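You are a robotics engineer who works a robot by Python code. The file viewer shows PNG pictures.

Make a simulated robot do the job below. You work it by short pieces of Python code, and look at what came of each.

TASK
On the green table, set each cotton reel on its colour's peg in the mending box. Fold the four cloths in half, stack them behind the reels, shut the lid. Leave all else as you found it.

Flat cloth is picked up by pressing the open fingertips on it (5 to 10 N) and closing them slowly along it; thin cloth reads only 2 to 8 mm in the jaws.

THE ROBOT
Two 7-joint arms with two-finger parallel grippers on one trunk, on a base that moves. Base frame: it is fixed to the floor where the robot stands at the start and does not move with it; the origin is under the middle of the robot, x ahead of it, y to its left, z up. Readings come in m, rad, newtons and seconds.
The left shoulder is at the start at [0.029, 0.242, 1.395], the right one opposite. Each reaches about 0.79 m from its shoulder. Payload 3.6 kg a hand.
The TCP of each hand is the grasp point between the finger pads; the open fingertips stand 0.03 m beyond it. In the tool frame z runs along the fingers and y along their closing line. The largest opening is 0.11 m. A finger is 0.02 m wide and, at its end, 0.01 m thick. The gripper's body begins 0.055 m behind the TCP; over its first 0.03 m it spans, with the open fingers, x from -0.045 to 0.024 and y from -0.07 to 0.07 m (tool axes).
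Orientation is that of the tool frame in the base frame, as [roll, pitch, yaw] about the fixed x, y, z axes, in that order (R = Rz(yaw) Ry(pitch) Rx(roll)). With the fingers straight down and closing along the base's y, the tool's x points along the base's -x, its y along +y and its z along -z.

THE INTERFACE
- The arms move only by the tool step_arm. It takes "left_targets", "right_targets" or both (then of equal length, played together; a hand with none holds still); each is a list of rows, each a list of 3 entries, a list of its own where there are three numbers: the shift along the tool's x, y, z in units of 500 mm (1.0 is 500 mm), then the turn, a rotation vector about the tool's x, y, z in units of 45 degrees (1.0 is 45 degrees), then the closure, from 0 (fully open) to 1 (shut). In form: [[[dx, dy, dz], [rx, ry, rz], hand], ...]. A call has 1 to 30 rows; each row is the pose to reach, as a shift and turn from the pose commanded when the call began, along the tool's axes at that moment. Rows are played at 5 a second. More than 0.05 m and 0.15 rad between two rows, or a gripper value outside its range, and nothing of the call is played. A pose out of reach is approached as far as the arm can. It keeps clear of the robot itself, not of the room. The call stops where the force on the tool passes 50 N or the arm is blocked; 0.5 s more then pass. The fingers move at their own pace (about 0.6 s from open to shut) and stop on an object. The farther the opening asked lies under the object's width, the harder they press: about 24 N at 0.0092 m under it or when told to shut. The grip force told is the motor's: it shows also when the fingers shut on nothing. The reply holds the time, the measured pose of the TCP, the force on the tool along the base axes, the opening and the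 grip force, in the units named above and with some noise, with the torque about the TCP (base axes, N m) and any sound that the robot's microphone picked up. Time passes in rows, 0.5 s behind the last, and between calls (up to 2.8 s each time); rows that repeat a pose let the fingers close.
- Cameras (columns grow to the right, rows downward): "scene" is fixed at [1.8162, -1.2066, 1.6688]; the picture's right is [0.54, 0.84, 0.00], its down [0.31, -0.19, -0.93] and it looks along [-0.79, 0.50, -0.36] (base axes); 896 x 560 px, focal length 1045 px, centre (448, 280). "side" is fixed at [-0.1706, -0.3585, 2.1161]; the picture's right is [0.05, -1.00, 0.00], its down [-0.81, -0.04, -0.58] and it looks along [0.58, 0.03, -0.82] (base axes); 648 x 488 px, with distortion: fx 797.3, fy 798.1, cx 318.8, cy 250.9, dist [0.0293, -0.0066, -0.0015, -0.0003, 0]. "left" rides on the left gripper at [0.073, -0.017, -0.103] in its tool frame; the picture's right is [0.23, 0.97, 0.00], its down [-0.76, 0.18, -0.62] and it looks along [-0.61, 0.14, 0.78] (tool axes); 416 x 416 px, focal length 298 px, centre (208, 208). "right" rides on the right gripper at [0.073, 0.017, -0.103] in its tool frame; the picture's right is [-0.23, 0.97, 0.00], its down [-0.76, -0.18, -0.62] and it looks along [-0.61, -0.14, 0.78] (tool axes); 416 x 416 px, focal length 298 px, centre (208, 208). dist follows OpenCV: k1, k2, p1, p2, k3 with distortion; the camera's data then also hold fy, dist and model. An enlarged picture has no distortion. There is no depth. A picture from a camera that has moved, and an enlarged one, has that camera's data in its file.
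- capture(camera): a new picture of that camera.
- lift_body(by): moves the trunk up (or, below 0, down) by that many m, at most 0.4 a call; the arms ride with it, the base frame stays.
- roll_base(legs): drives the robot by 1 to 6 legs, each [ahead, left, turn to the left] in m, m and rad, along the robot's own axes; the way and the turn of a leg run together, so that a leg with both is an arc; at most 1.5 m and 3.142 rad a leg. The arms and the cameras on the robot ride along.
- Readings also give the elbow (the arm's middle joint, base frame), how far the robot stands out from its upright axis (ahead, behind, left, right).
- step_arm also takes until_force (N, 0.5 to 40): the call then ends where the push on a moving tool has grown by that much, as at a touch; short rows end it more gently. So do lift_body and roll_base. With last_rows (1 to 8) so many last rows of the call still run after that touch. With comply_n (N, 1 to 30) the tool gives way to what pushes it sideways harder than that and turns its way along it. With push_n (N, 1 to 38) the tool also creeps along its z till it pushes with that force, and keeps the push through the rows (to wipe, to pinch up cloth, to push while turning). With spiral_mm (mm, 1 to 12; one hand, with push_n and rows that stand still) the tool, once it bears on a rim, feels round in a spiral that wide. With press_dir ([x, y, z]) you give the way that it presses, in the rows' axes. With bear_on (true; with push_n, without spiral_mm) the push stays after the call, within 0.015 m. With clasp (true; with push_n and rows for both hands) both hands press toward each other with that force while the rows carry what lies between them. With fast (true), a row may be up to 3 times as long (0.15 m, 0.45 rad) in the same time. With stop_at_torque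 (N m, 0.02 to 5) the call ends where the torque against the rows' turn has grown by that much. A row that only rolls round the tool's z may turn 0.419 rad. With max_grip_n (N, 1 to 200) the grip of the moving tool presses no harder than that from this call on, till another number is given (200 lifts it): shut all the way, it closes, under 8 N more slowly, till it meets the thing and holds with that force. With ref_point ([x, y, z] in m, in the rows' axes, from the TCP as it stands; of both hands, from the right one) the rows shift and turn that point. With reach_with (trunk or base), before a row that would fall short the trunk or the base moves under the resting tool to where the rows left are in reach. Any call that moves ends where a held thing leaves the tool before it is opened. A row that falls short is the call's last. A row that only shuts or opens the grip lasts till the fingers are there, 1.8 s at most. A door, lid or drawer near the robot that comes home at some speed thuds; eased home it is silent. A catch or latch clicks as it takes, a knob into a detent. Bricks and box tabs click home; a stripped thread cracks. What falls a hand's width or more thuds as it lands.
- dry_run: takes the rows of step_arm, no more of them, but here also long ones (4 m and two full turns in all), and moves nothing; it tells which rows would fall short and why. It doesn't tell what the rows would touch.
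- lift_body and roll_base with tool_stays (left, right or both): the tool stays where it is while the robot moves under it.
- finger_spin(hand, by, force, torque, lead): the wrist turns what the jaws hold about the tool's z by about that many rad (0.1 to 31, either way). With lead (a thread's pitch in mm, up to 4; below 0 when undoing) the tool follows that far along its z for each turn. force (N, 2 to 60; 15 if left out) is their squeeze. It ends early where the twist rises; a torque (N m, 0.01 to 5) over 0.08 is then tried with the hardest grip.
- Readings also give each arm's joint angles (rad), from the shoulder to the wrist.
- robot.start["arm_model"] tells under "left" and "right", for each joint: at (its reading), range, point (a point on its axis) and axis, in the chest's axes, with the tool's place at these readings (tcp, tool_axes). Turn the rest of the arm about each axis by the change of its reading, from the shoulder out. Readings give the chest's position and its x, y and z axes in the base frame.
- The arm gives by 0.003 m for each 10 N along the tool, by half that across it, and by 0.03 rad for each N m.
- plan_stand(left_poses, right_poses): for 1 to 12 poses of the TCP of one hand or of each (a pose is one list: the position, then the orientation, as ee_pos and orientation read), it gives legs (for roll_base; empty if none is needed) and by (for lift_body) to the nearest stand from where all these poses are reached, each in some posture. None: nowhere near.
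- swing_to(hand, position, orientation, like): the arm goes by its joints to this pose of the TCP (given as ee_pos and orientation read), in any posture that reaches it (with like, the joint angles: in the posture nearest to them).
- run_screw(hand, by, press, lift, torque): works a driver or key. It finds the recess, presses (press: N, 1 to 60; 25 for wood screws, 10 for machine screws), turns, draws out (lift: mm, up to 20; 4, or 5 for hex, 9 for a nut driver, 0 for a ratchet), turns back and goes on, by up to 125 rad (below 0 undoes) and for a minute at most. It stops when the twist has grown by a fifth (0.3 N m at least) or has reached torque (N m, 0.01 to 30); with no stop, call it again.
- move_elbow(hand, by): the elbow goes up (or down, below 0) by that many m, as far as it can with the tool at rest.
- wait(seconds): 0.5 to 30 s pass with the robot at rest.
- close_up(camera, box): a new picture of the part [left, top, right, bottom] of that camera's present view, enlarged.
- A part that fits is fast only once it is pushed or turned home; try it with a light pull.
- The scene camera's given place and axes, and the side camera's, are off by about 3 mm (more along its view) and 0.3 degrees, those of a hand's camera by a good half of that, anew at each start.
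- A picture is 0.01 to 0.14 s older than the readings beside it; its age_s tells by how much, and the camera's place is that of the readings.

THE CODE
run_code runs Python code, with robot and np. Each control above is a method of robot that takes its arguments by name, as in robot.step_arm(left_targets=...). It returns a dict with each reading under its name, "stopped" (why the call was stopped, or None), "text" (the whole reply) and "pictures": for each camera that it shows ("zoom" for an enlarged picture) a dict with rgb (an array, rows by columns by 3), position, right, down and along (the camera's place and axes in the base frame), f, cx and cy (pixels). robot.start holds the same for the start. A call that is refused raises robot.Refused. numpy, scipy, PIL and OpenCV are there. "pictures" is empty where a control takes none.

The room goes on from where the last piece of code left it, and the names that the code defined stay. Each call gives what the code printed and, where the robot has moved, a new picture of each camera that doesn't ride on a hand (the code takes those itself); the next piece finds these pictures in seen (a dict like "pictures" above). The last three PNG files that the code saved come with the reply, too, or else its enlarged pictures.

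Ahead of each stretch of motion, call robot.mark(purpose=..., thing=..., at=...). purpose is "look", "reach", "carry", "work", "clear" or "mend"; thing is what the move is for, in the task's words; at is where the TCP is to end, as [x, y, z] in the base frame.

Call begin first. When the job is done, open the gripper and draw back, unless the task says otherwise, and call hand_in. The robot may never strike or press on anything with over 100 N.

Request:
begin()

```text
The code runs in /workdir/runs/start0.
clock: 0.0
left_ee_pos: [0.3505, -0.0012, 1.2416]
left_orientation: [-3.138, 0.007, -3.14]
left_wrist_force: [0.0, 0.0, 0.0]
left_ft_torque: [0.0, 0.0, 0.0]
left_opening: 0.1099
left_finger_force: 0.0
left_joint angles: [1.719, 0.244, -1.58, 1.874, 2.286, -1.885, 2.234]
left_elbow: [0.3361, 0.2889, 1.4328]
right_ee_pos: [0.255, -0.3223, 1.1866]
right_orientation: [-3.136, -0.002, 3.14]
right_wrist_force: [0.0, 0.0, 0.0]
right_ft_torque: [0.0, 0.0, 0.0]
right_opening: 0.1099
right_finger_force: 0.1
right_joint angles: [0.525, 1.44, -0.536, 2.52, 2.152, -2.026, 1.688]
right_elbow: [0.078, -0.5491, 1.3579]
trunk travel left (down, up): [-0.509, 0.254]
robot x, y, heading: [0.002, -0.0001, 0.003]
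stands out: [0.41, 0.27, 0.34, 0.62]
chest position: [0.0096, -0.0001, 1.3953]
chest axes: [[0.9997, 0.0, -0.0254], [0.0, 1.0, 0.0002], [0.0254, -0.0002, 0.9997]]
at 0 s; pictures: scene, side
```

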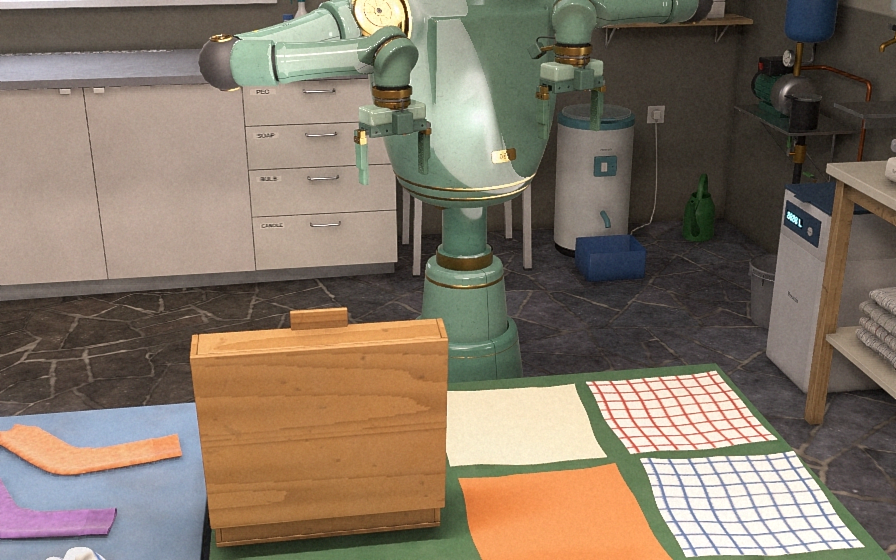

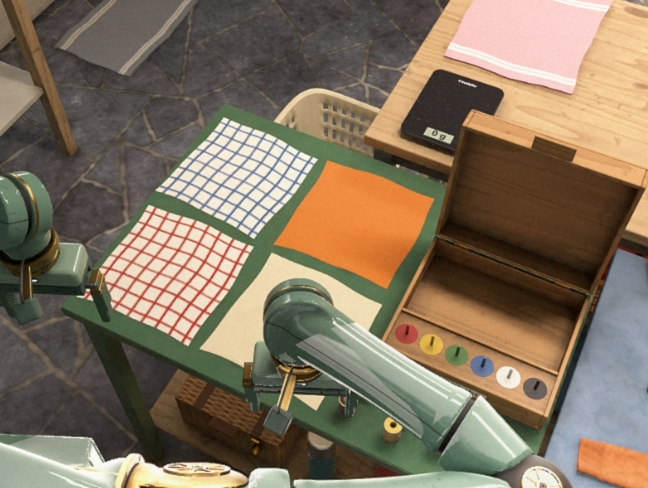

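```python
import numpy as np, json
from PIL import Image
print(robot.start.keys())
for k,v in robot.start.items():
    if k not in('pictures','text'): print(k, v)
for c,p in robot.start['pictures'].items():
    print(c,{k:(v if k!='rgb' else v.shape) for k,v in p.items()})
r=robot.close_up(camera='side',box=[330,240,630,488])
print({k:(v if k!='rgb' else v.shape) for k,v in r['pictures']['zoom'].items()})
Image.fromarray(r['pictures']['zoom']['rgb']).save('a.png')
for c in('left','right'):
    r=robot.capture(camera=c)
    p=r['pictures'][c]
    print({k:(v if k!='rgb' else v.shape) for k,v in p.items()})
    Image.fromarray(p['rgb']).resize((832,832),Image.LANCZOS).save(c+'.png')
```

```text
dict_keys(['stopped', 'text', 'clock', 'left_ee_pos', 'left_orientation', 'left_wrist_force', 'left_ft_torque', 'left_opening', 'left_finger_force', 'left_joint angles', 'left_elbow', 'right_ee_pos', 'right_orientation', 'right_wrist_force', 'right_ft_torque', 'right_opening', 'right_finger_force', 'right_joint angles', 'right_elbow', 'trunk travel left (down, up)', 'robot x, y, heading', 'stands out', 'chest position', 'chest axes', 'pictures', 'arm_model'])
stopped None
clock 0.0
left_ee_pos [0.3505, -0.0012, 1.2416]
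left_orientation [-3.138, 0.007, -3.14]
left_wrist_force [0.0, 0.0, 0.0]
left_ft_torque [0.0, 0.0, 0.0]
left_opening 0.1099
left_finger_force 0.0
left_joint angles [1.719, 0.244, -1.58, 1.874, 2.286, -1.885, 2.234]
left_elbow [0.3361, 0.2889, 1.4328]
right_ee_pos [0.255, -0.3223, 1.1866]
right_orientation [-3.136, -0.002, 3.14]
right_wrist_force [0.0, 0.0, 0.0]
right_ft_torque [0.0, 0.0, 0.0]
right_opening 0.1099
right_finger_force 0.1
right_joint angles [0.525, 1.44, -0.536, 2.52, 2.152, -2.026, 1.688]
right_elbow [0.078, -0.5491, 1.3579]
trunk travel left (down, up) [-0.509, 0.254]
robot x, y, heading [0.002, -0.0001, 0.003]
stands out [0.41, 0.27, 0.34, 0.62]
chest position [0.0096, -0.0001, 1.3953]
chest axes [[0.9997, 0.0, -0.0254], [0.0, 1.0, 0.0002], [0.0254, -0.0002, 0.9997]]
arm_model {'left': {'at': [1.71897, 0.24417, -1.57917, 1.87483, 2.28656, -1.88548, 2.23472], 'range': [[-1.15192, 2.96706], [-0.40143, 2.56563], [-2.56563, 2.56563], [0.03491, 2.51327], [-2.86234, 2.86234], [-2.86234, 2.86234], [-3.00197, 3.00197]], 'point': [[0.0195, 0.1739, 0.0002], [0.0195, 0.2419, 0.0002], [0.1094, 0.2646, 0.0136], [0.326, 0.2891, 0.0458], [0.3494, 0.1954, 0.0485], [0.338, -0.0001, 0.0452], [0.3399, -0.0003, -0.0097]], 'axis': [[0.0, -1.0, 0.0002], [-0.148, 0.0002, 0.989], [-0.9597, -0.2418, -0.1435], [0.1459, 0.008, -0.9893], [0.058, 0.9982, 0.0167], [-0.6992, 0.5338, 0.4756], [-0.0329, 0.0034, 0.9995]], 'slides': [False, False, False, False, False, False, False], 'tcp': [0.3443, -0.0008, -0.1447], 'tool_axes': [[-0.9995, -0.0022, -0.0329], [-0.0021, 1.0, -0.0034], [0.0329, -0.0034, -0.9995]]}, 'right': {'at': [0.52465, 1.43937, -0.53547, 2.51973, 2.15269, -2.02685, 1.68773], 'range': [[-1.15192, 2.96706], [-0.40143, 2.56563], [-2.56563, 2.56563], [0.03491, 2.51327], [-2.86234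, 2.86234], [-2.86234, 2.86234], [-3.00197, 3.00197]], 'point': [[0.0195, -0.1734, 0.0003], [0.0195, -0.2415, 0.0003], [0.0257, -0.3343, -0.0103], [0.0691, -0.5488, -0.0352], [0.1425, -0.4862, -0.0292], [0.2459, -0.3208, -0.0119], [0.2472, -0.3211, -0.0669]], 'axis': [[0.0, -1.0, 0.0002], [-0.8653, -0.0001, -0.5012], [0.0656, -0.9914, -0.1132], [0.0142, -0.1125, 0.9936], [0.5278, 0.8448, 0.0881], [0.8716, 0.0976, -0.4805], [0.0233, -0.005, -0.9997]], 'slides': [False, False, False, False, False, False, False], 'tcp': [0.2503, -0.3218, -0.2019], 'tool_axes': [[-0.9997, 0.001, -0.0233], [0.0011, 1.0, -0.005], [0.0233, -0.005, -0.9997]]}}
scene {'position': array([ 1.8162, -1.2066,  1.6688]), 'right': array([0.5354, 0.8446, 0.    ]), 'down': array([ 0.3065, -0.1943, -0.9318]), 'along': array([-0.7871,  0.4989, -0.3628]), 'f': 1045.0, 'cx': 448.0, 'cy': 280.0, 'age_s': 0.138, 'rgb': (560, 896, 3)}
right {'position': array([ 0.1828, -0.3042,  1.29  ]), 'right': array([ 0.2286,  0.9735, -0.0048]), 'down': array([ 0.7628, -0.1761,  0.6222]), 'along': array([ 0.6049, -0.146 , -0.7829]), 'f': 297.6, 'cx': 208.0, 'cy': 208.0, 'age_s': 0.106, 'rgb': (416, 416, 3)}
left {'position': array([ 0.2762, -0.0165,  1.3448]), 'right': array([-0.2289,  0.9735, -0.0044]), 'down': array([0.7567, 0.1807, 0.6283]), 'along': array([ 0.6124,  0.1404, -0.778 ]), 'f': 297.6, 'cx': 208.0, 'cy': 208.0, 'age_s': 0.117, 'rgb': (416, 416, 3)}
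side {'position': array([-0.1706, -0.3585,  2.1161]), 'right': array([ 0.0518, -0.9987,  0.    ]), 'down': array([-0.8145, -0.0422, -0.5786]), 'along': array([ 0.5779,  0.0299, -0.8156]), 'f': 797.3, 'cx': 318.8, 'cy': 250.9, 'fy': 798.1, 'dist': array([ 0.0293, -0.0066, -0.0015, -0.0003,  0.    ]), 'model': 'radial', 'age_s': 0.126, 'rgb': (488, 648, 3)}
{'position': array([-0.1706, -0.3585,  2.1161]), 'right': array([ 0.0518, -0.9987,  0.    ]), 'down': array([-0.8145, -0.0422, -0.5786]), 'along': array([ 0.5779,  0.0299, -0.8156]), 'f': 1570.5, 'cx': 7.6, 'cy': 21.4, 'age_s': 0.126, 'rgb': (488, 648, 3)}
{'position': array([ 0.2762, -0.0165,  1.3448]), 'right': array([-0.2289,  0.9735, -0.0044]), 'down': array([0.7567, 0.1807, 0.6283]), 'along': array([ 0.6124,  0.1404, -0.778 ]), 'f': 297.6, 'cx': 208.0, 'cy': 208.0, 'age_s': 0.117, 'rgb': (416, 416, 3)}
{'position': array([ 0.1828, -0.3042,  1.29  ]), 'right': array([ 0.2286,  0.9735, -0.0048]), 'down': array([ 0.7628, -0.1761,  0.6222]), 'along': array([ 0.6049, -0.146 , -0.7829]), 'f': 297.6, 'cx': 208.0, 'cy': 208.0, 'age_s': 0.106, 'rgb': (416, 416, 3)}
at 0 s; pictures: a.png, left.png, right.png
```

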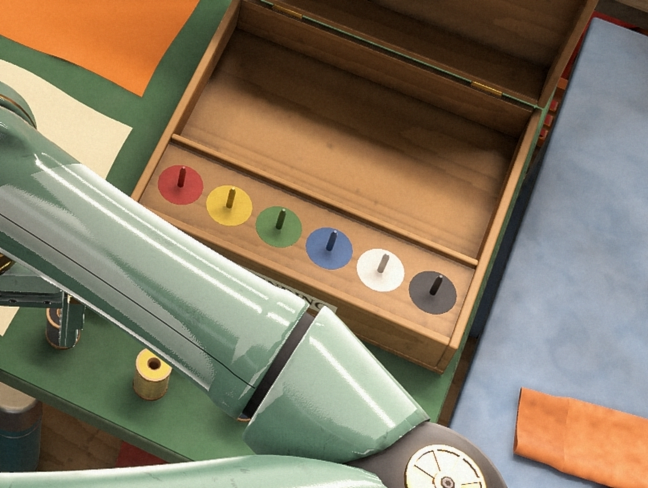

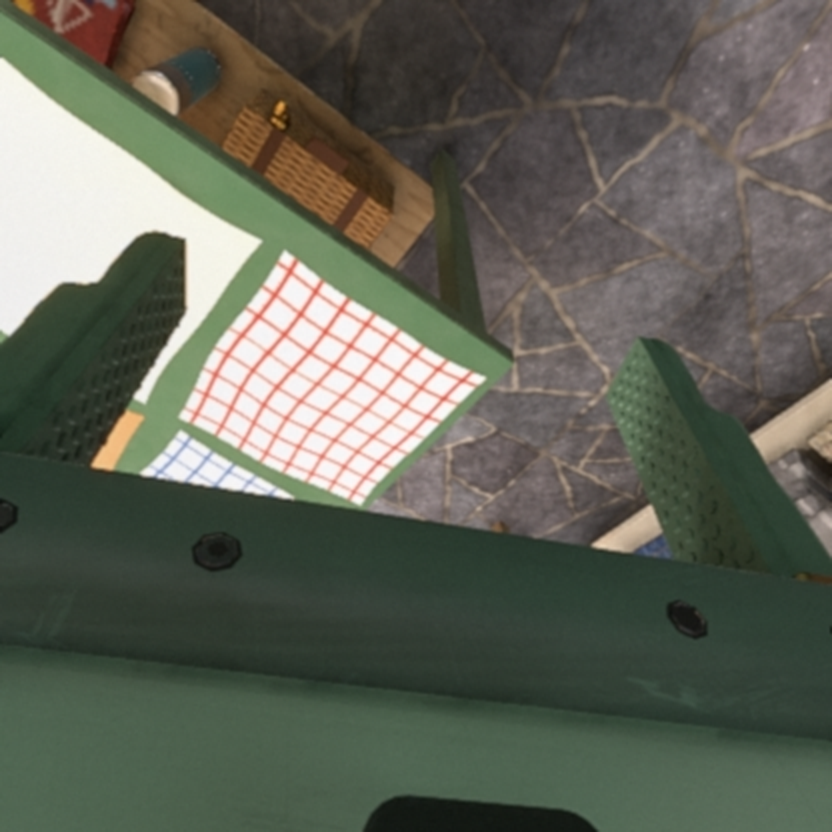

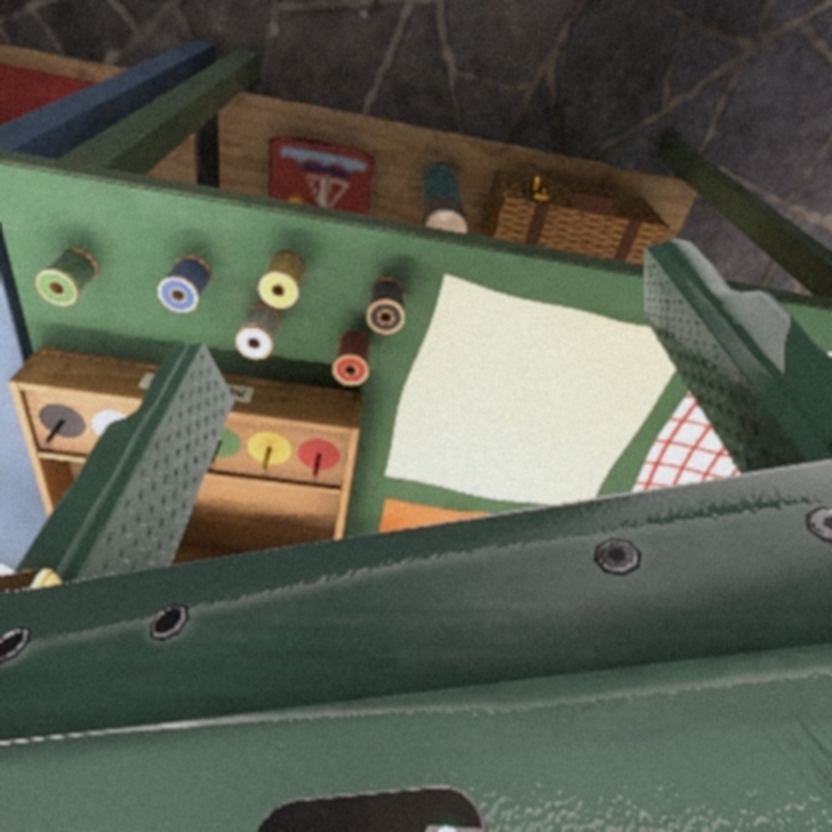

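```python
import cv2
from scipy.spatial.transform import Rotation as Rot
def ray(p,u,v):
    if 'dist' in p:
        K=np.array([[p['f'],0,p['cx']],[0,p.get('fy',p['f']),p['cy']],[0,0,1]])
        x,y=cv2.undistortPoints(np.array([[[u,v]]],float),K,np.array(p['dist']))[0,0]
    else:
        x=(u-p['cx'])/p['f'];y=(v-p['cy'])/p.get('fy',p['f'])
    d=np.array(p['along'])+x*np.array(p['right'])+y*np.array(p['down'])
    return np.array(p['position'],float),d/np.linalg.norm(d)
def onz(p,u,v,z):
    o,d=ray(p,u,v); return o+d*(z-o[2])/d[2]
def tri(*obs):
    A=np.zeros((3,3));b=np.zeros(3);R=[]
    for p,u,v in obs:
        o,d=ray(p,u,v);M=np.eye(3)-np.outer(d,d);A+=M;b+=M@o;R.append((o,M))
    X=np.linalg.solve(A,b)
    return X,[float(np.linalg.norm(M@(X-o))) for o,M in R]
def proj(p,X):
    d=np.array(X)-p['position'];z=d@p['along'];x=d@p['right']/z;y=d@p['down']/z
    if 'dist' in p:
        k1,k2,p1,p2,k3=p['dist'];r2=x*x+y*y;f=1+k1*r2+k2*r2*r2
        x,y=x*f+2*p1*x*y+p2*(r2+2*x*x),y*f+p1*(r2+2*y*y)+2*p2*x*y
    return np.array([p['cx']+p['f']*x,p['cy']+p.get('fy',p['f'])*y])
def zoom(cam,box,name=None,scale=1):
    p=robot.close_up(camera=cam,box=list(box))['pictures']['zoom']
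    if name:
        im=Image.fromarray(p['rgb'])
        if scale!=1: im=im.resize((int(im.width*scale),int(im.height*scale)),Image.LANCZOS)
        im.save(name)
    return p
np.set_printoptions(precision=4,suppress=True)
Z1=zoom('scene',[430,340,896,560],'a.png')
Z2=zoom('side',[40,90,460,420],'b.png',1.5)
Z3=zoom('right',[0,100,230,280],'c.png',2)
for z in (Z1,Z2,Z3): print(z['rgb'].shape,z['f'],z['cx'],z['cy'])
```

```text
(560, 896, 3) 2009.2 34.6 21.6
(488, 648, 3) 1180.8 425.1 237.4
(416, 416, 3) 538.3 376.2 240.6
at 0 s; pictures: a.png, b.png, c.png
```

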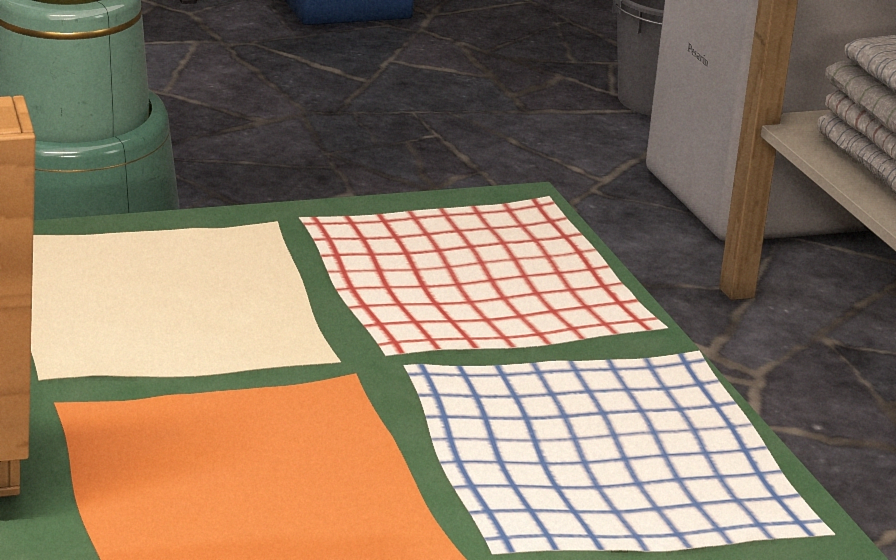

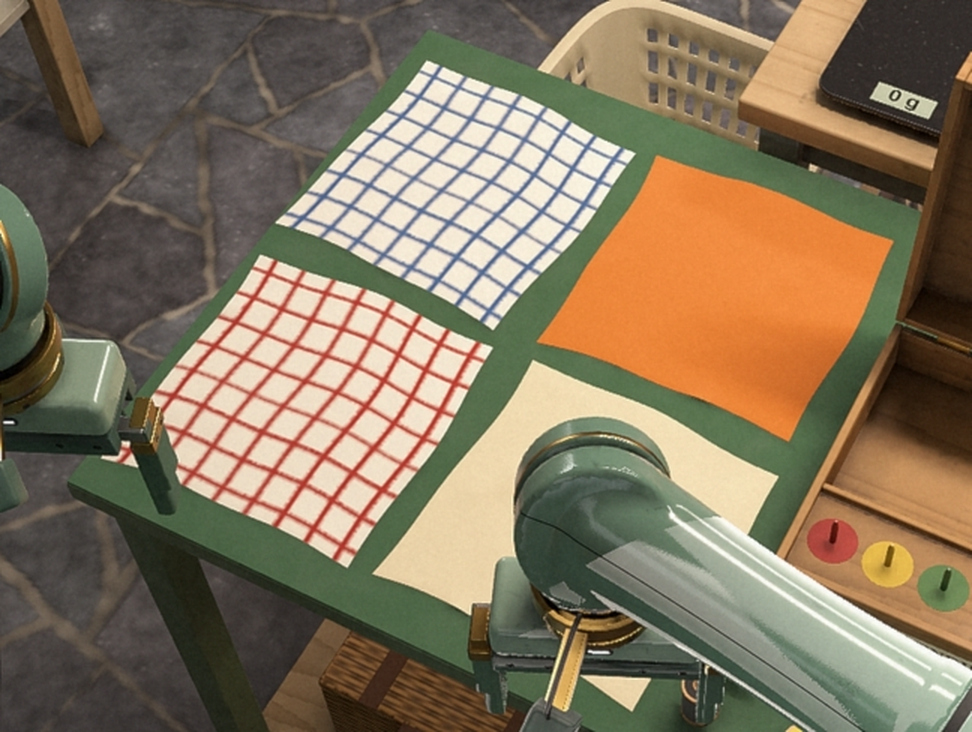

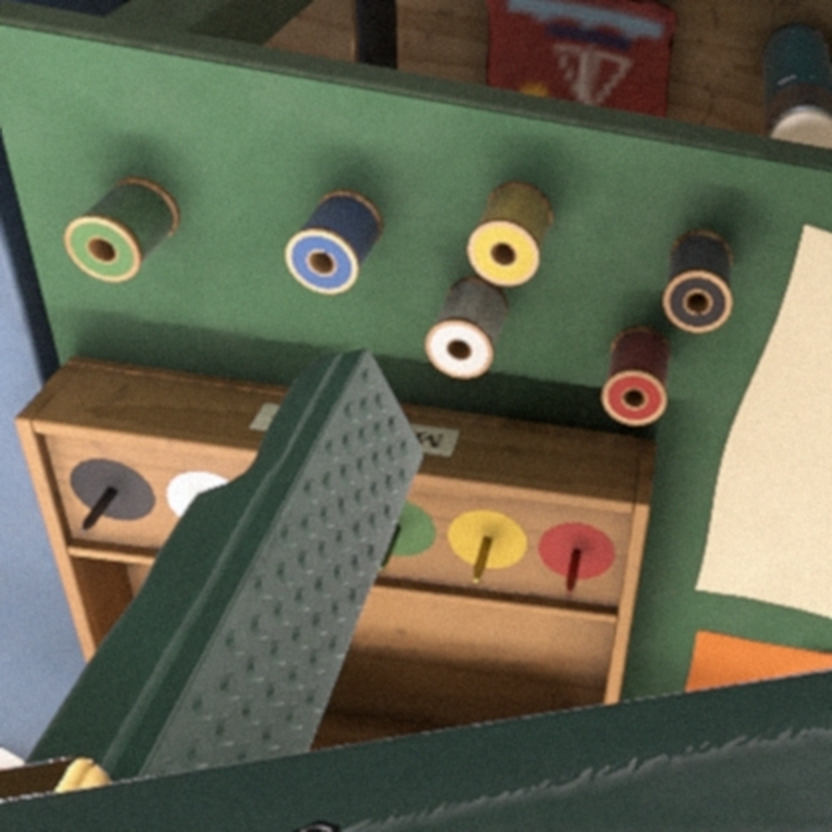

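```python
s=1.5
pairs={
'red_nl':((551,197),(104,459)),
'red_nr':((299,217),(347,567)),
'red_fr':((386,355),(493,347)),
'red_fl':((668,328),(260,255)),
'blue_nl':((701,351),(276,222)),
'blue_nr':((404,365),(494,330)),
'blue_fr':((492,554),(635,153)),
'blue_fl':((835,534),(427,61)),
'cream_nl':((278,222),(373,574)),
'cream_fl':((341,362),(533,361)),
'cream_fr':((38,379),(778,477)),
'or_nl':((357,374),(538,342)),
'or_nr':((54,403),(789,440)),
'tab_nl':((549,182),(68,482)),
}
for k,(a,b) in pairs.items():
    X,e=tri((Z1,*a),(Z2,b[0]/s,b[1]/s)); print(k,X,np.round(e,4))
```

```text
red_nl [0.617  0.1425 0.8141] [0.0025 0.0025]
red_nr [ 0.5211 -0.0856  0.8145] [0.0054 0.0054]
red_fr [ 0.7526 -0.1837  0.8127] [0.005 0.005]
red_fl [0.8469 0.0461 0.8133] [0.0042 0.0042]
blue_nl [0.8878 0.0383 0.8135] [0.0036 0.0036]
blue_nr [ 0.7721 -0.1822  0.8125] [0.0045 0.0045]
blue_fr [ 0.9945 -0.2997  0.8108] [0.0053 0.0053]
blue_fl [ 1.1086 -0.0793  0.8118] [0.0039 0.0039]
cream_nl [ 0.5167 -0.1075  0.8131] [0.0051 0.0051]
cream_fl [ 0.7399 -0.221   0.8116] [0.005 0.005]
cream_fr [ 0.6294 -0.4437  0.8109] [0.0065 0.0065]
or_nl [ 0.7615 -0.2233  0.8117] [0.0044 0.0044]
or_nr [ 0.6674 -0.4529  0.8115] [0.0064 0.0064]
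tab_nl [0.5917 0.1672 0.8139] [0.0036 0.0036]
at 0 s; pictures: none, as the robot has not moved
```

```python
Z4=zoom('scene',[170,290,470,560],'a.png',1.5)
Z5=zoom('side',[370,100,648,440],'b.png',2)
Z6=zoom('side',[380,310,560,430],'c.png',2)
for z in (Z4,Z5,Z6): print(z['rgb'].shape,z['f'],z['cx'],z['cy'])
```

```text
(560, 896, 3) 2167.4 713.5 -20.7
(488, 648, 3) 1146.0 167.4 216.2
(488, 648, 3) 2878.1 -220.9 -185.6
at 0 s; pictures: a.png, b.png, c.png
```

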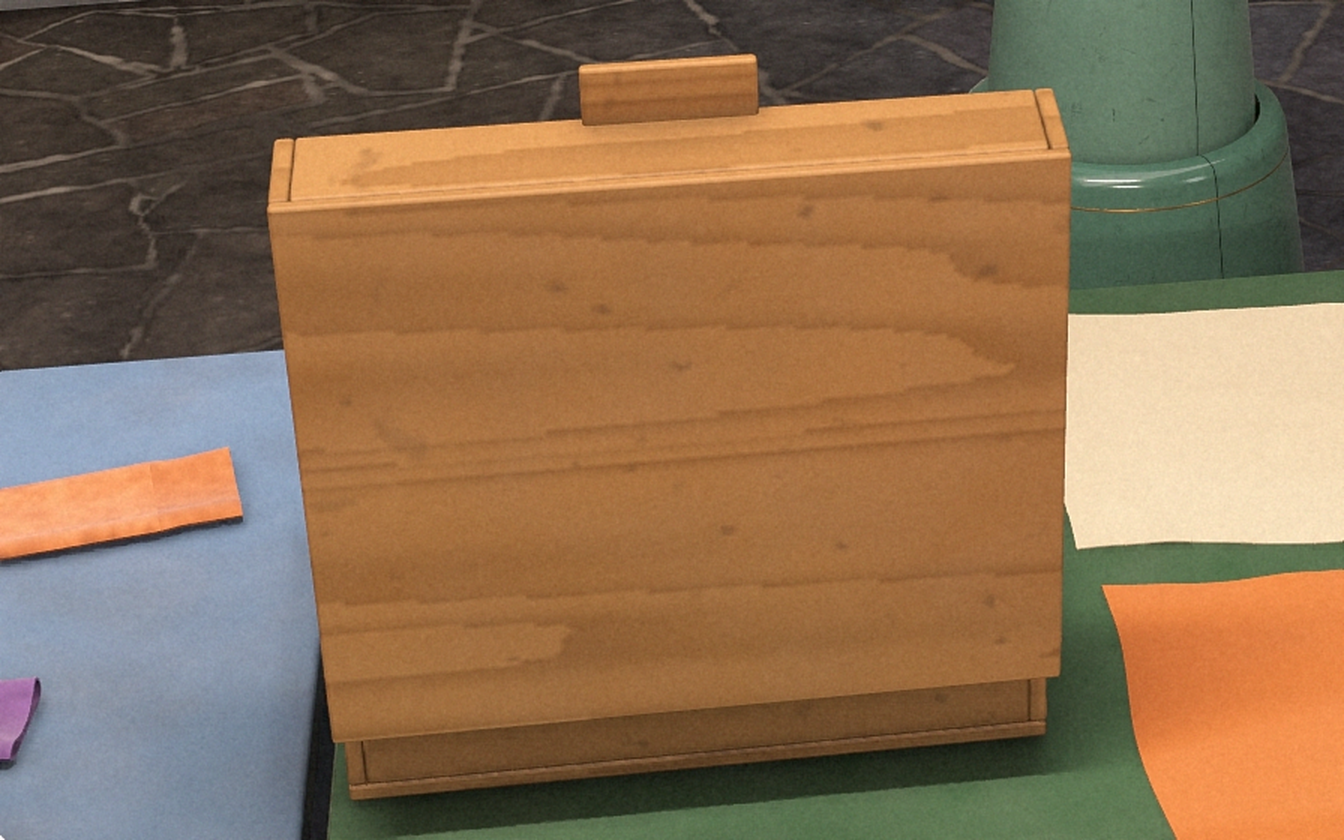

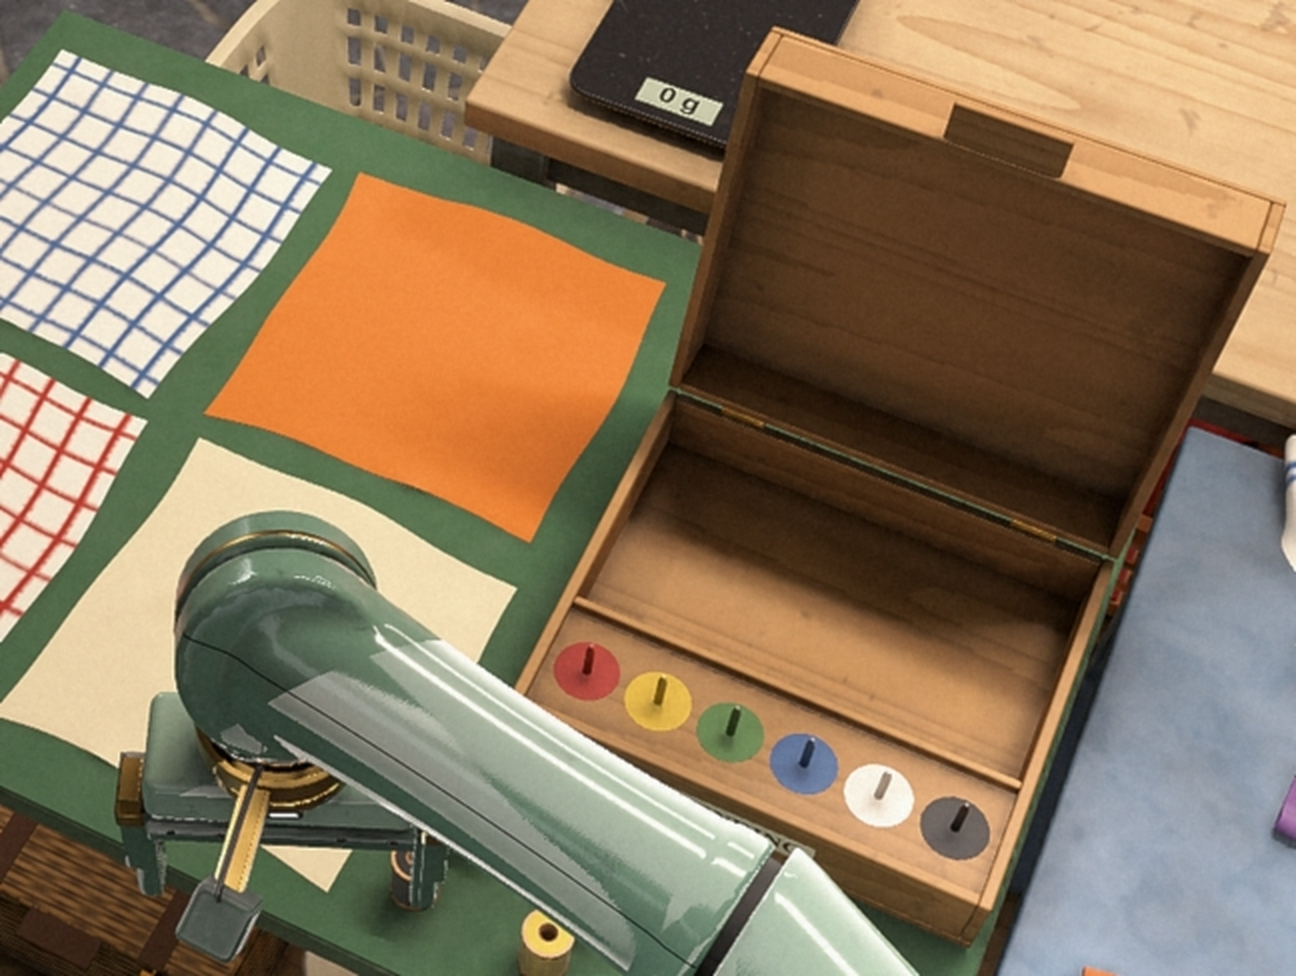

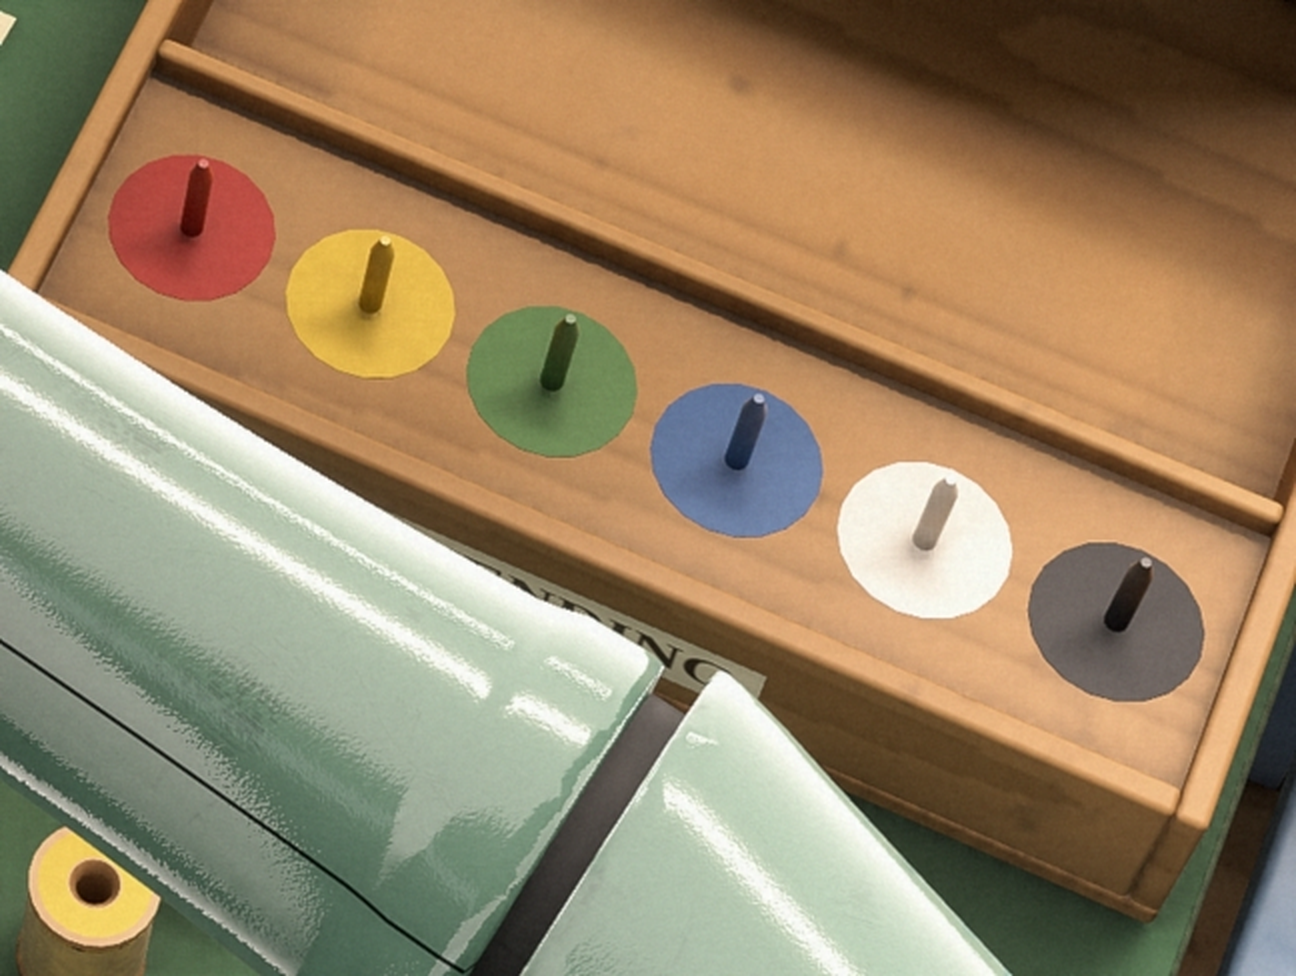

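```python
def h(p,u,v,s=2): return (p,u/s,v/s)
pp={
'red_base':(h(Z6,192,228),h(Z3,577,550)),
'red_tip':(h(Z6,203,162),h(Z3,572,588)),
'yel_base':(h(Z6,370,304),h(Z3,488,540)),
'yel_tip':(h(Z6,385,240),h(Z3,477,580)),
'blk_base':(h(Z6,1116,621),h(Z3,112,490)),
'blk_tip':(h(Z6,1146,563),h(Z3,86,526)),
'box_fr_top':(h(Z6,1203,828),h(Z3,16,418)),
'box_fr_bot':(h(Z6,1153,921),h(Z3,70,358)),
'yreel':(h(Z6,95,881),h(Z3,504,253)),
'div_r':(h(Z6,1278,513),h(Z3,70,552)),
'div_l':(h(Z6,164,50),h(Z3,617,617)),
'lid_top_l_in':(h(Z5,748,72),h(Z4,1051,89,1.5)),
'lid_top_l_out':(h(Z5,774,28),h(Z4,1070,151,1.5)),
'lid_top_r_in':(h(Z5,1268,254),h(Z4,275,141,1.5)),
'lid_top_r_out':(h(Z5,1285,205),h(Z4,268,207,1.5)),
'tab_l':(h(Z5,954,103),h(Z4,755,55,1.5)),
'tab_r':(h(Z5,1074,144),h(Z4,580,66,1.5)),
}
for k,o in pp.items():
    X,e=tri(*o); print(k,X,np.round(e,4))
zt=0.812
print('box back bottom', onz(Z4,351/1.5,799/1.5,zt), onz(Z4,1045/1.5,733/1.5,zt))
for k,(u,v) in dict(nl=(68,482),fl=(430,31)).items(): print(k,onz(Z2,u/1.5,v/1.5,zt))
R0=robot.capture(camera='right')['pictures']['right']
L0=robot.capture(camera='left')['pictures']['left']
print('near edge R',onz(R0,0/2,158/2,zt),onz(R0,640/2,272/2,zt))
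print('L corner',onz(L0,512/2,360/2,zt), onz(L0,286/2,250/2,zt), onz(L0,487/2,378/2,zt), onz(L0,262/2,241/2,zt))
print('cream R', onz(R0,445/2,274/2,zt), onz(R0,386/2,473/2,zt), onz(R0,384/2,500/2,zt))
```

```text
red_base [ 0.5347 -0.4807  0.8711] [0.004 0.004]
red_tip [ 0.54   -0.4817  0.8943] [0.0043 0.0043]
yel_base [ 0.5144 -0.5227  0.8744] [0.0032 0.0032]
yel_tip [ 0.5167 -0.5234  0.9019] [0.0034 0.0034]
blk_base [ 0.4401 -0.6947  0.8739] [0.0019 0.0019]
blk_tip [ 0.4422 -0.6964  0.8993] [0.0024 0.0024]
box_fr_top [ 0.3869 -0.7074  0.8798] [0.001 0.001]
box_fr_bot [ 0.386  -0.7074  0.8284] [0.0009 0.0009]
yreel [ 0.3592 -0.4534  0.8818] [0.0018 0.0018]
div_r [ 0.4677 -0.7344  0.8799] [0.0015 0.0015]
div_l [ 0.5854 -0.4745  0.8724] [0.0038 0.0038]
lid_top_l_in [ 0.7857 -0.556   1.1435] [0.0059 0.0059]
lid_top_l_out [ 0.8293 -0.5746  1.137 ] [0.0058 0.0058]
lid_top_r_in [ 0.666  -0.8389  1.1408] [0.0078 0.0078]
lid_top_r_out [ 0.7087 -0.8579  1.1342] [0.0073 0.0073]
tab_l [ 0.7436 -0.6673  1.168 ] [0.0069 0.0069]
tab_r [ 0.7169 -0.731   1.1676] [0.0067 0.0067]
box back bottom [ 0.6362 -0.8323  0.812 ] [ 0.757  -0.5488  0.812 ]
nl [0.5956 0.1714 0.812 ]
fl [ 1.1554 -0.0741  0.812 ]
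near edge R [ 0.235  -0.6459  0.812 ] [ 0.4416 -0.1698  0.812 ]
L corner [0.5969 0.1618 0.812 ] [ 0.5287 -0.0851  0.812 ] [0.6256 0.1429 0.812 ] [ 0.5251 -0.1077  0.812 ]
cream R [ 0.4055 -0.3332  0.812 ] [ 0.6234 -0.4443  0.812 ] [ 0.6645 -0.4577  0.812 ]
at 0 s; pictures: none, as the robot has not moved
```

```python
TH=np.radians(-23.7); O=np.array([0.596,0.165,0.0])
U=np.array([np.cos(TH),np.sin(TH),0]);V=np.array([-np.sin(TH),np.cos(TH),0]);Zv=np.array([0,0,1.])
RT=np.stack([U,V,Zv],1)
def W(u,v,z): return O+u*U+v*V+z*Zv
def T(X): return RT.T@(np.array(X)-O)
zt=0.812
print('robot',T([0,0,0]))
for k,(a,b) in pairs.items():
    print(k,T(onz(Z2,b[0]/1.5,b[1]/1.5,zt))[:2],T(onz(Z1,*a,zt))[:2])
print('cream nr',T(onz(Z2,634/1.5,710/1.5,zt))[:2],'or fl',T(onz(Z2,656/1.5,156/1.5,zt))[:2],'or fr',T(onz(Z2,893/1.5,241/1.5,zt))[:2])
for k,o in pp.items():
    X,e=tri(*o); print(k,T(X))
reelpx=dict(green=(102,250),blue=(321,262),yellow=(504,253),white=(460,349),black=(698,302),red=(634,398))
for k,(u,v) in reelpx.items(): print(k,T(onz(Z3,u/2,v/2,zt+0.045)))
def Rtool(yaw,lean=0,side=0):
    # yaw: about z from default (fingers down, tool x toward robot) in table frame; lean>0: fingers point away from robot
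    R0=np.diag([-1.,1,-1])
    return RT@Rot.from_euler('x',side,degrees=True).as_matrix()@Rot.from_euler('y',-lean,degrees=True).as_matrix()@Rot.from_euler('z',yaw,degrees=True).as_matrix()@R0
def pose(p,R): return list(map(float,p))+list(map(float,Rot.from_matrix(R).as_euler('xyz')))
for name,(u,vc) in dict(cream=(0.155,-0.41),orange=(0.435,-0.41),blue=(0.435,-0.125),box=(0.40,-0.735)).items():
  for yl,yr in((-90,90),(90,-90)):
    r=robot.plan_stand(left_poses=[pose(W(u,vc+0.1,0.84),Rtool(yl))],right_poses=[pose(W(u,vc-0.1,0.84),Rtool(yr))])
    print(name,yl,yr,r['text'] if r else None)
```

```text
robot [-0.4794 -0.3906  0.    ]
red_nl [ 0.0299 -0.0079] [ 0.0266 -0.0136]
red_nr [ 0.0344 -0.2527] [ 0.0312 -0.2643]
red_fr [ 0.2856 -0.2506] [ 0.2853 -0.2616]
red_fl [ 0.2801 -0.0024] [ 0.2788 -0.0124]
blue_nl [0.3207 0.0064] [ 0.3185 -0.0021]
blue_nr [ 0.3026 -0.2421] [ 0.3028 -0.252 ]
blue_fr [ 0.5529 -0.2601] [ 0.5558 -0.2722]
blue_fl [ 0.5696 -0.0133] [ 0.5703 -0.023 ]
cream_nl [ 0.0385 -0.2755] [ 0.0382 -0.2865]
cream_fl [ 0.2882 -0.2905] [ 0.2905 -0.3015]
cream_fr [ 0.2755 -0.5376] [ 0.2791 -0.5509]
or_nl [ 0.3088 -0.2844] [ 0.3105 -0.2941]
or_nr [ 0.3144 -0.5307] [ 0.3164 -0.5438]
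tab_nl [-0.0029  0.0057] [-0.0051 -0.0028]
cream nr [ 0.0275 -0.5237] or fl [ 0.5586 -0.2803] or fr [ 0.5632 -0.5283]
red_base [ 0.2034 -0.6159  0.8711]
red_tip [ 0.2086 -0.6147  0.8943]
yel_base [ 0.2018 -0.6625  0.8744]
yel_tip [ 0.2041 -0.6623  0.9019]
blk_base [ 0.2028 -0.8499  0.8739]
blk_tip [ 0.2054 -0.8506  0.8993]
box_fr_top [ 0.1592 -0.8829  0.8798]
box_fr_bot [ 0.1583 -0.8833  0.8284]
yreel [ 0.0317 -0.6614  0.8818]
div_r [ 0.2441 -0.8751  0.8799]
div_l [ 0.2474 -0.5898  0.8724]
lid_top_l_in [ 0.4635 -0.5839  1.1435]
lid_top_l_out [ 0.5109 -0.5834  1.137 ]
lid_top_r_in [ 0.4676 -0.8911  1.1408]
lid_top_r_out [ 0.5143 -0.8913  1.1342]
tab_l [ 0.4697 -0.7027  1.168 ]
tab_r [ 0.4708 -0.7719  1.1676]
green [ 0.0744 -0.8402  0.857 ]
blue [ 0.0625 -0.7456  0.857 ]
yellow [ 0.0432 -0.666   0.857 ]
white [ 0.0967 -0.6843  0.857 ]
black [ 0.0515 -0.5783  0.857 ]
red [ 0.1091 -0.6009  0.857 ]
cream -90 90 legs: [[0.15, -0.15, 0.0]]
by: -0.3
cream 90 -90 legs: [[0.15, -0.15, 0.0]]
by: -0.3
orange -90 90 legs: None
by: None
orange 90 -90 legs: None
by: None
blue -90 90 legs: [[0.825, 0.375, 0.0], [0.0, 0.0, -1.047]]
by: -0.3
blue 90 -90 legs: [[0.825, 0.375, 0.0], [0.0, 0.0, -1.047]]
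by: -0.3
box -90 90 legs: [[0.075, -0.375, 0.0], [0.0, 0.0, -0.524]]
by: -0.4
box 90 -90 legs: [[0.075, -0.375, 0.0], [0.0, 0.0, -0.524]]
by: -0.4
at 0 s; pictures: scene, side
```

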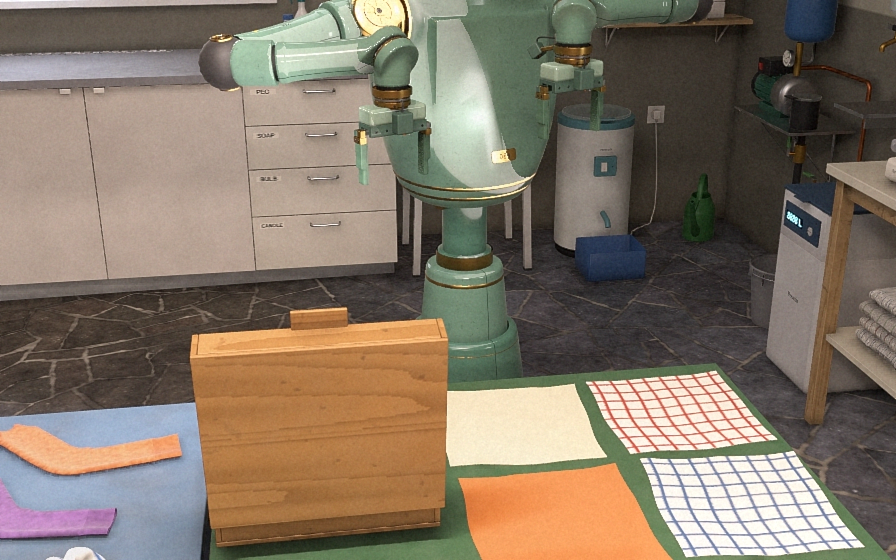

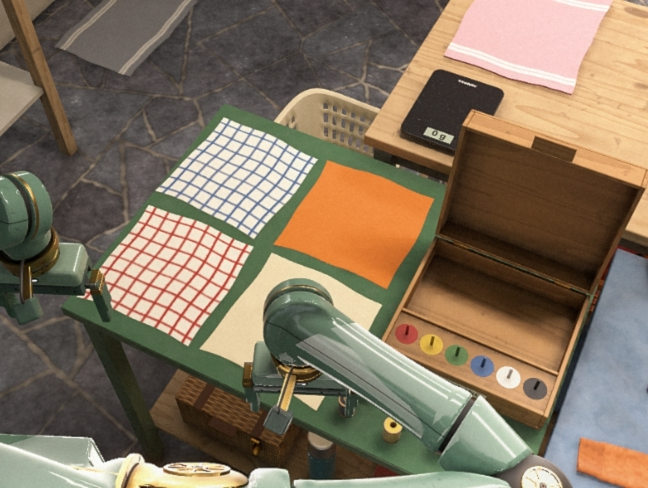

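```python
def standof(r):
    if r.get('legs') is None: return None
    x,y,hd=robot_xyh
    for a,l,t in r['legs']:
        if abs(t)<1e-6: dx,dy=a,l
        else:
            dx=(a*np.sin(t)-l*(1-np.cos(t)))/t; dy=(a*(1-np.cos(t))+l*np.sin(t))/t
        x+=dx*np.cos(hd)-dy*np.sin(hd);y+=dx*np.sin(hd)+dy*np.cos(hd);hd+=t
    return np.round(T([x,y,0])[:2],3),round(np.degrees(hd-TH),1),r['by']
robot_xyh=robot.start['robot x, y, heading']
import time;t0=time.time()
for u in (0.36,0.38,0.40,0.42,0.44):
  for vc in (-0.41,-0.45):
    r=robot.plan_stand(left_poses=[pose(W(u,vc+0.1,0.84),Rtool(-90,0,-25))],right_poses=[pose(W(u,vc-0.1,0.84),Rtool(90,0,25))])
    print(u,vc,standof(r))
print(Rtool(-90,0,-25),RT.T@Rtool(-90,0,-25),time.time()-t0)
```

```text
0.36 -0.41 (array([-0.249, -0.535]), np.float64(8.9), -0.4)
0.36 -0.45 (array([-0.249, -0.535]), np.float64(8.9), -0.4)
0.38 -0.41 (array([-0.249, -0.535]), np.float64(8.9), -0.4)
0.38 -0.45 (array([-0.249, -0.535]), np.float64(8.9), -0.4)
0.4 -0.41 (array([-0.211, -0.436]), np.float64(8.9), -0.3)
0.4 -0.45 (array([-0.249, -0.535]), np.float64(8.9), -0.4)
0.42 -0.41 (array([-0.211, -0.436]), np.float64(8.9), -0.3)
0.42 -0.45 (array([-0.249, -0.535]), np.float64(8.9), -0.4)
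0.44 -0.41 None
0.44 -0.45 None
[[ 0.3643  0.9157 -0.1699]
 [ 0.8299 -0.4019 -0.387 ]
 [-0.4226 -0.     -0.9063]] [[-0.      1.      0.    ]
 [ 0.9063  0.     -0.4226]
 [-0.4226 -0.     -0.9063]] 2.346781015396118
at 0 s; pictures: scene, side
```

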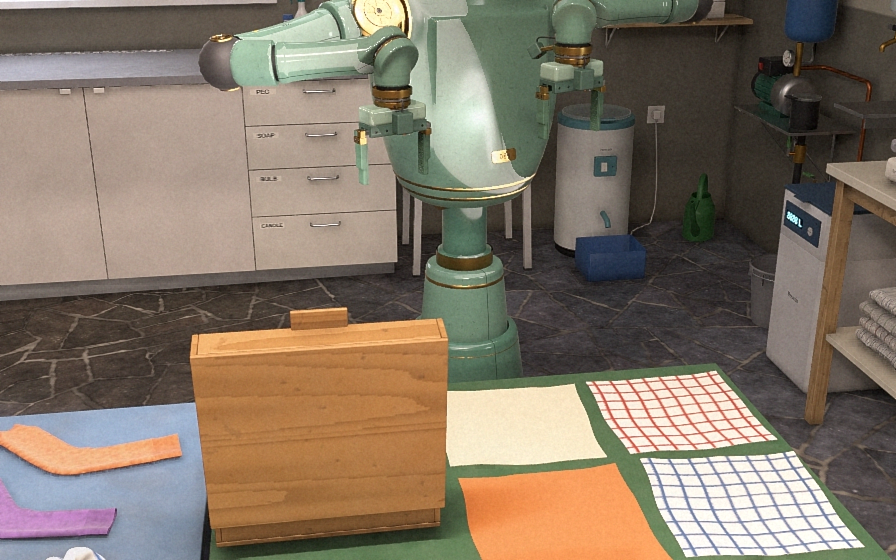

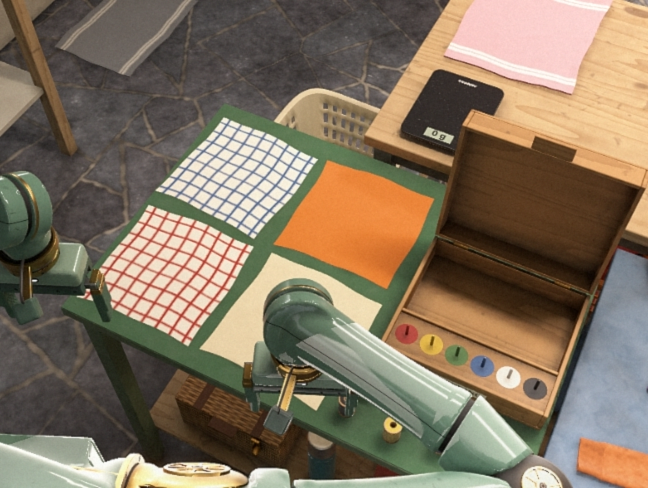

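```python
a=zoom('scene',[330,0,650,390],'a.png',1.3)
b=zoom('side',[40,280,400,488],'b.png',1.6)
c=zoom('left',[0,0,300,260],'c.png',2)
S0=robot.capture(camera='scene')['pictures']['scene']
for z in (1.4,1.2,1.0,0.8,0.6,0.4): print(z,proj(S0,[0,0,z]),proj(a,[0,0,z])*1.3)
```

```text
1.4 [470.9224  14.635 ] [546.7982  27.3862]
1.2 [470.167  111.8382] [545.388  208.8306]
1.0 [469.4597 202.8386] [544.0677 378.6966]
0.8 [468.7962 288.2115] [542.8292 538.058 ]
0.6 [468.1724 368.4633] [541.6649 687.8601]
0.4 [467.585  444.0414] [540.5684 828.938 ]
at 0 s; pictures: a.png, b.png, c.png
```

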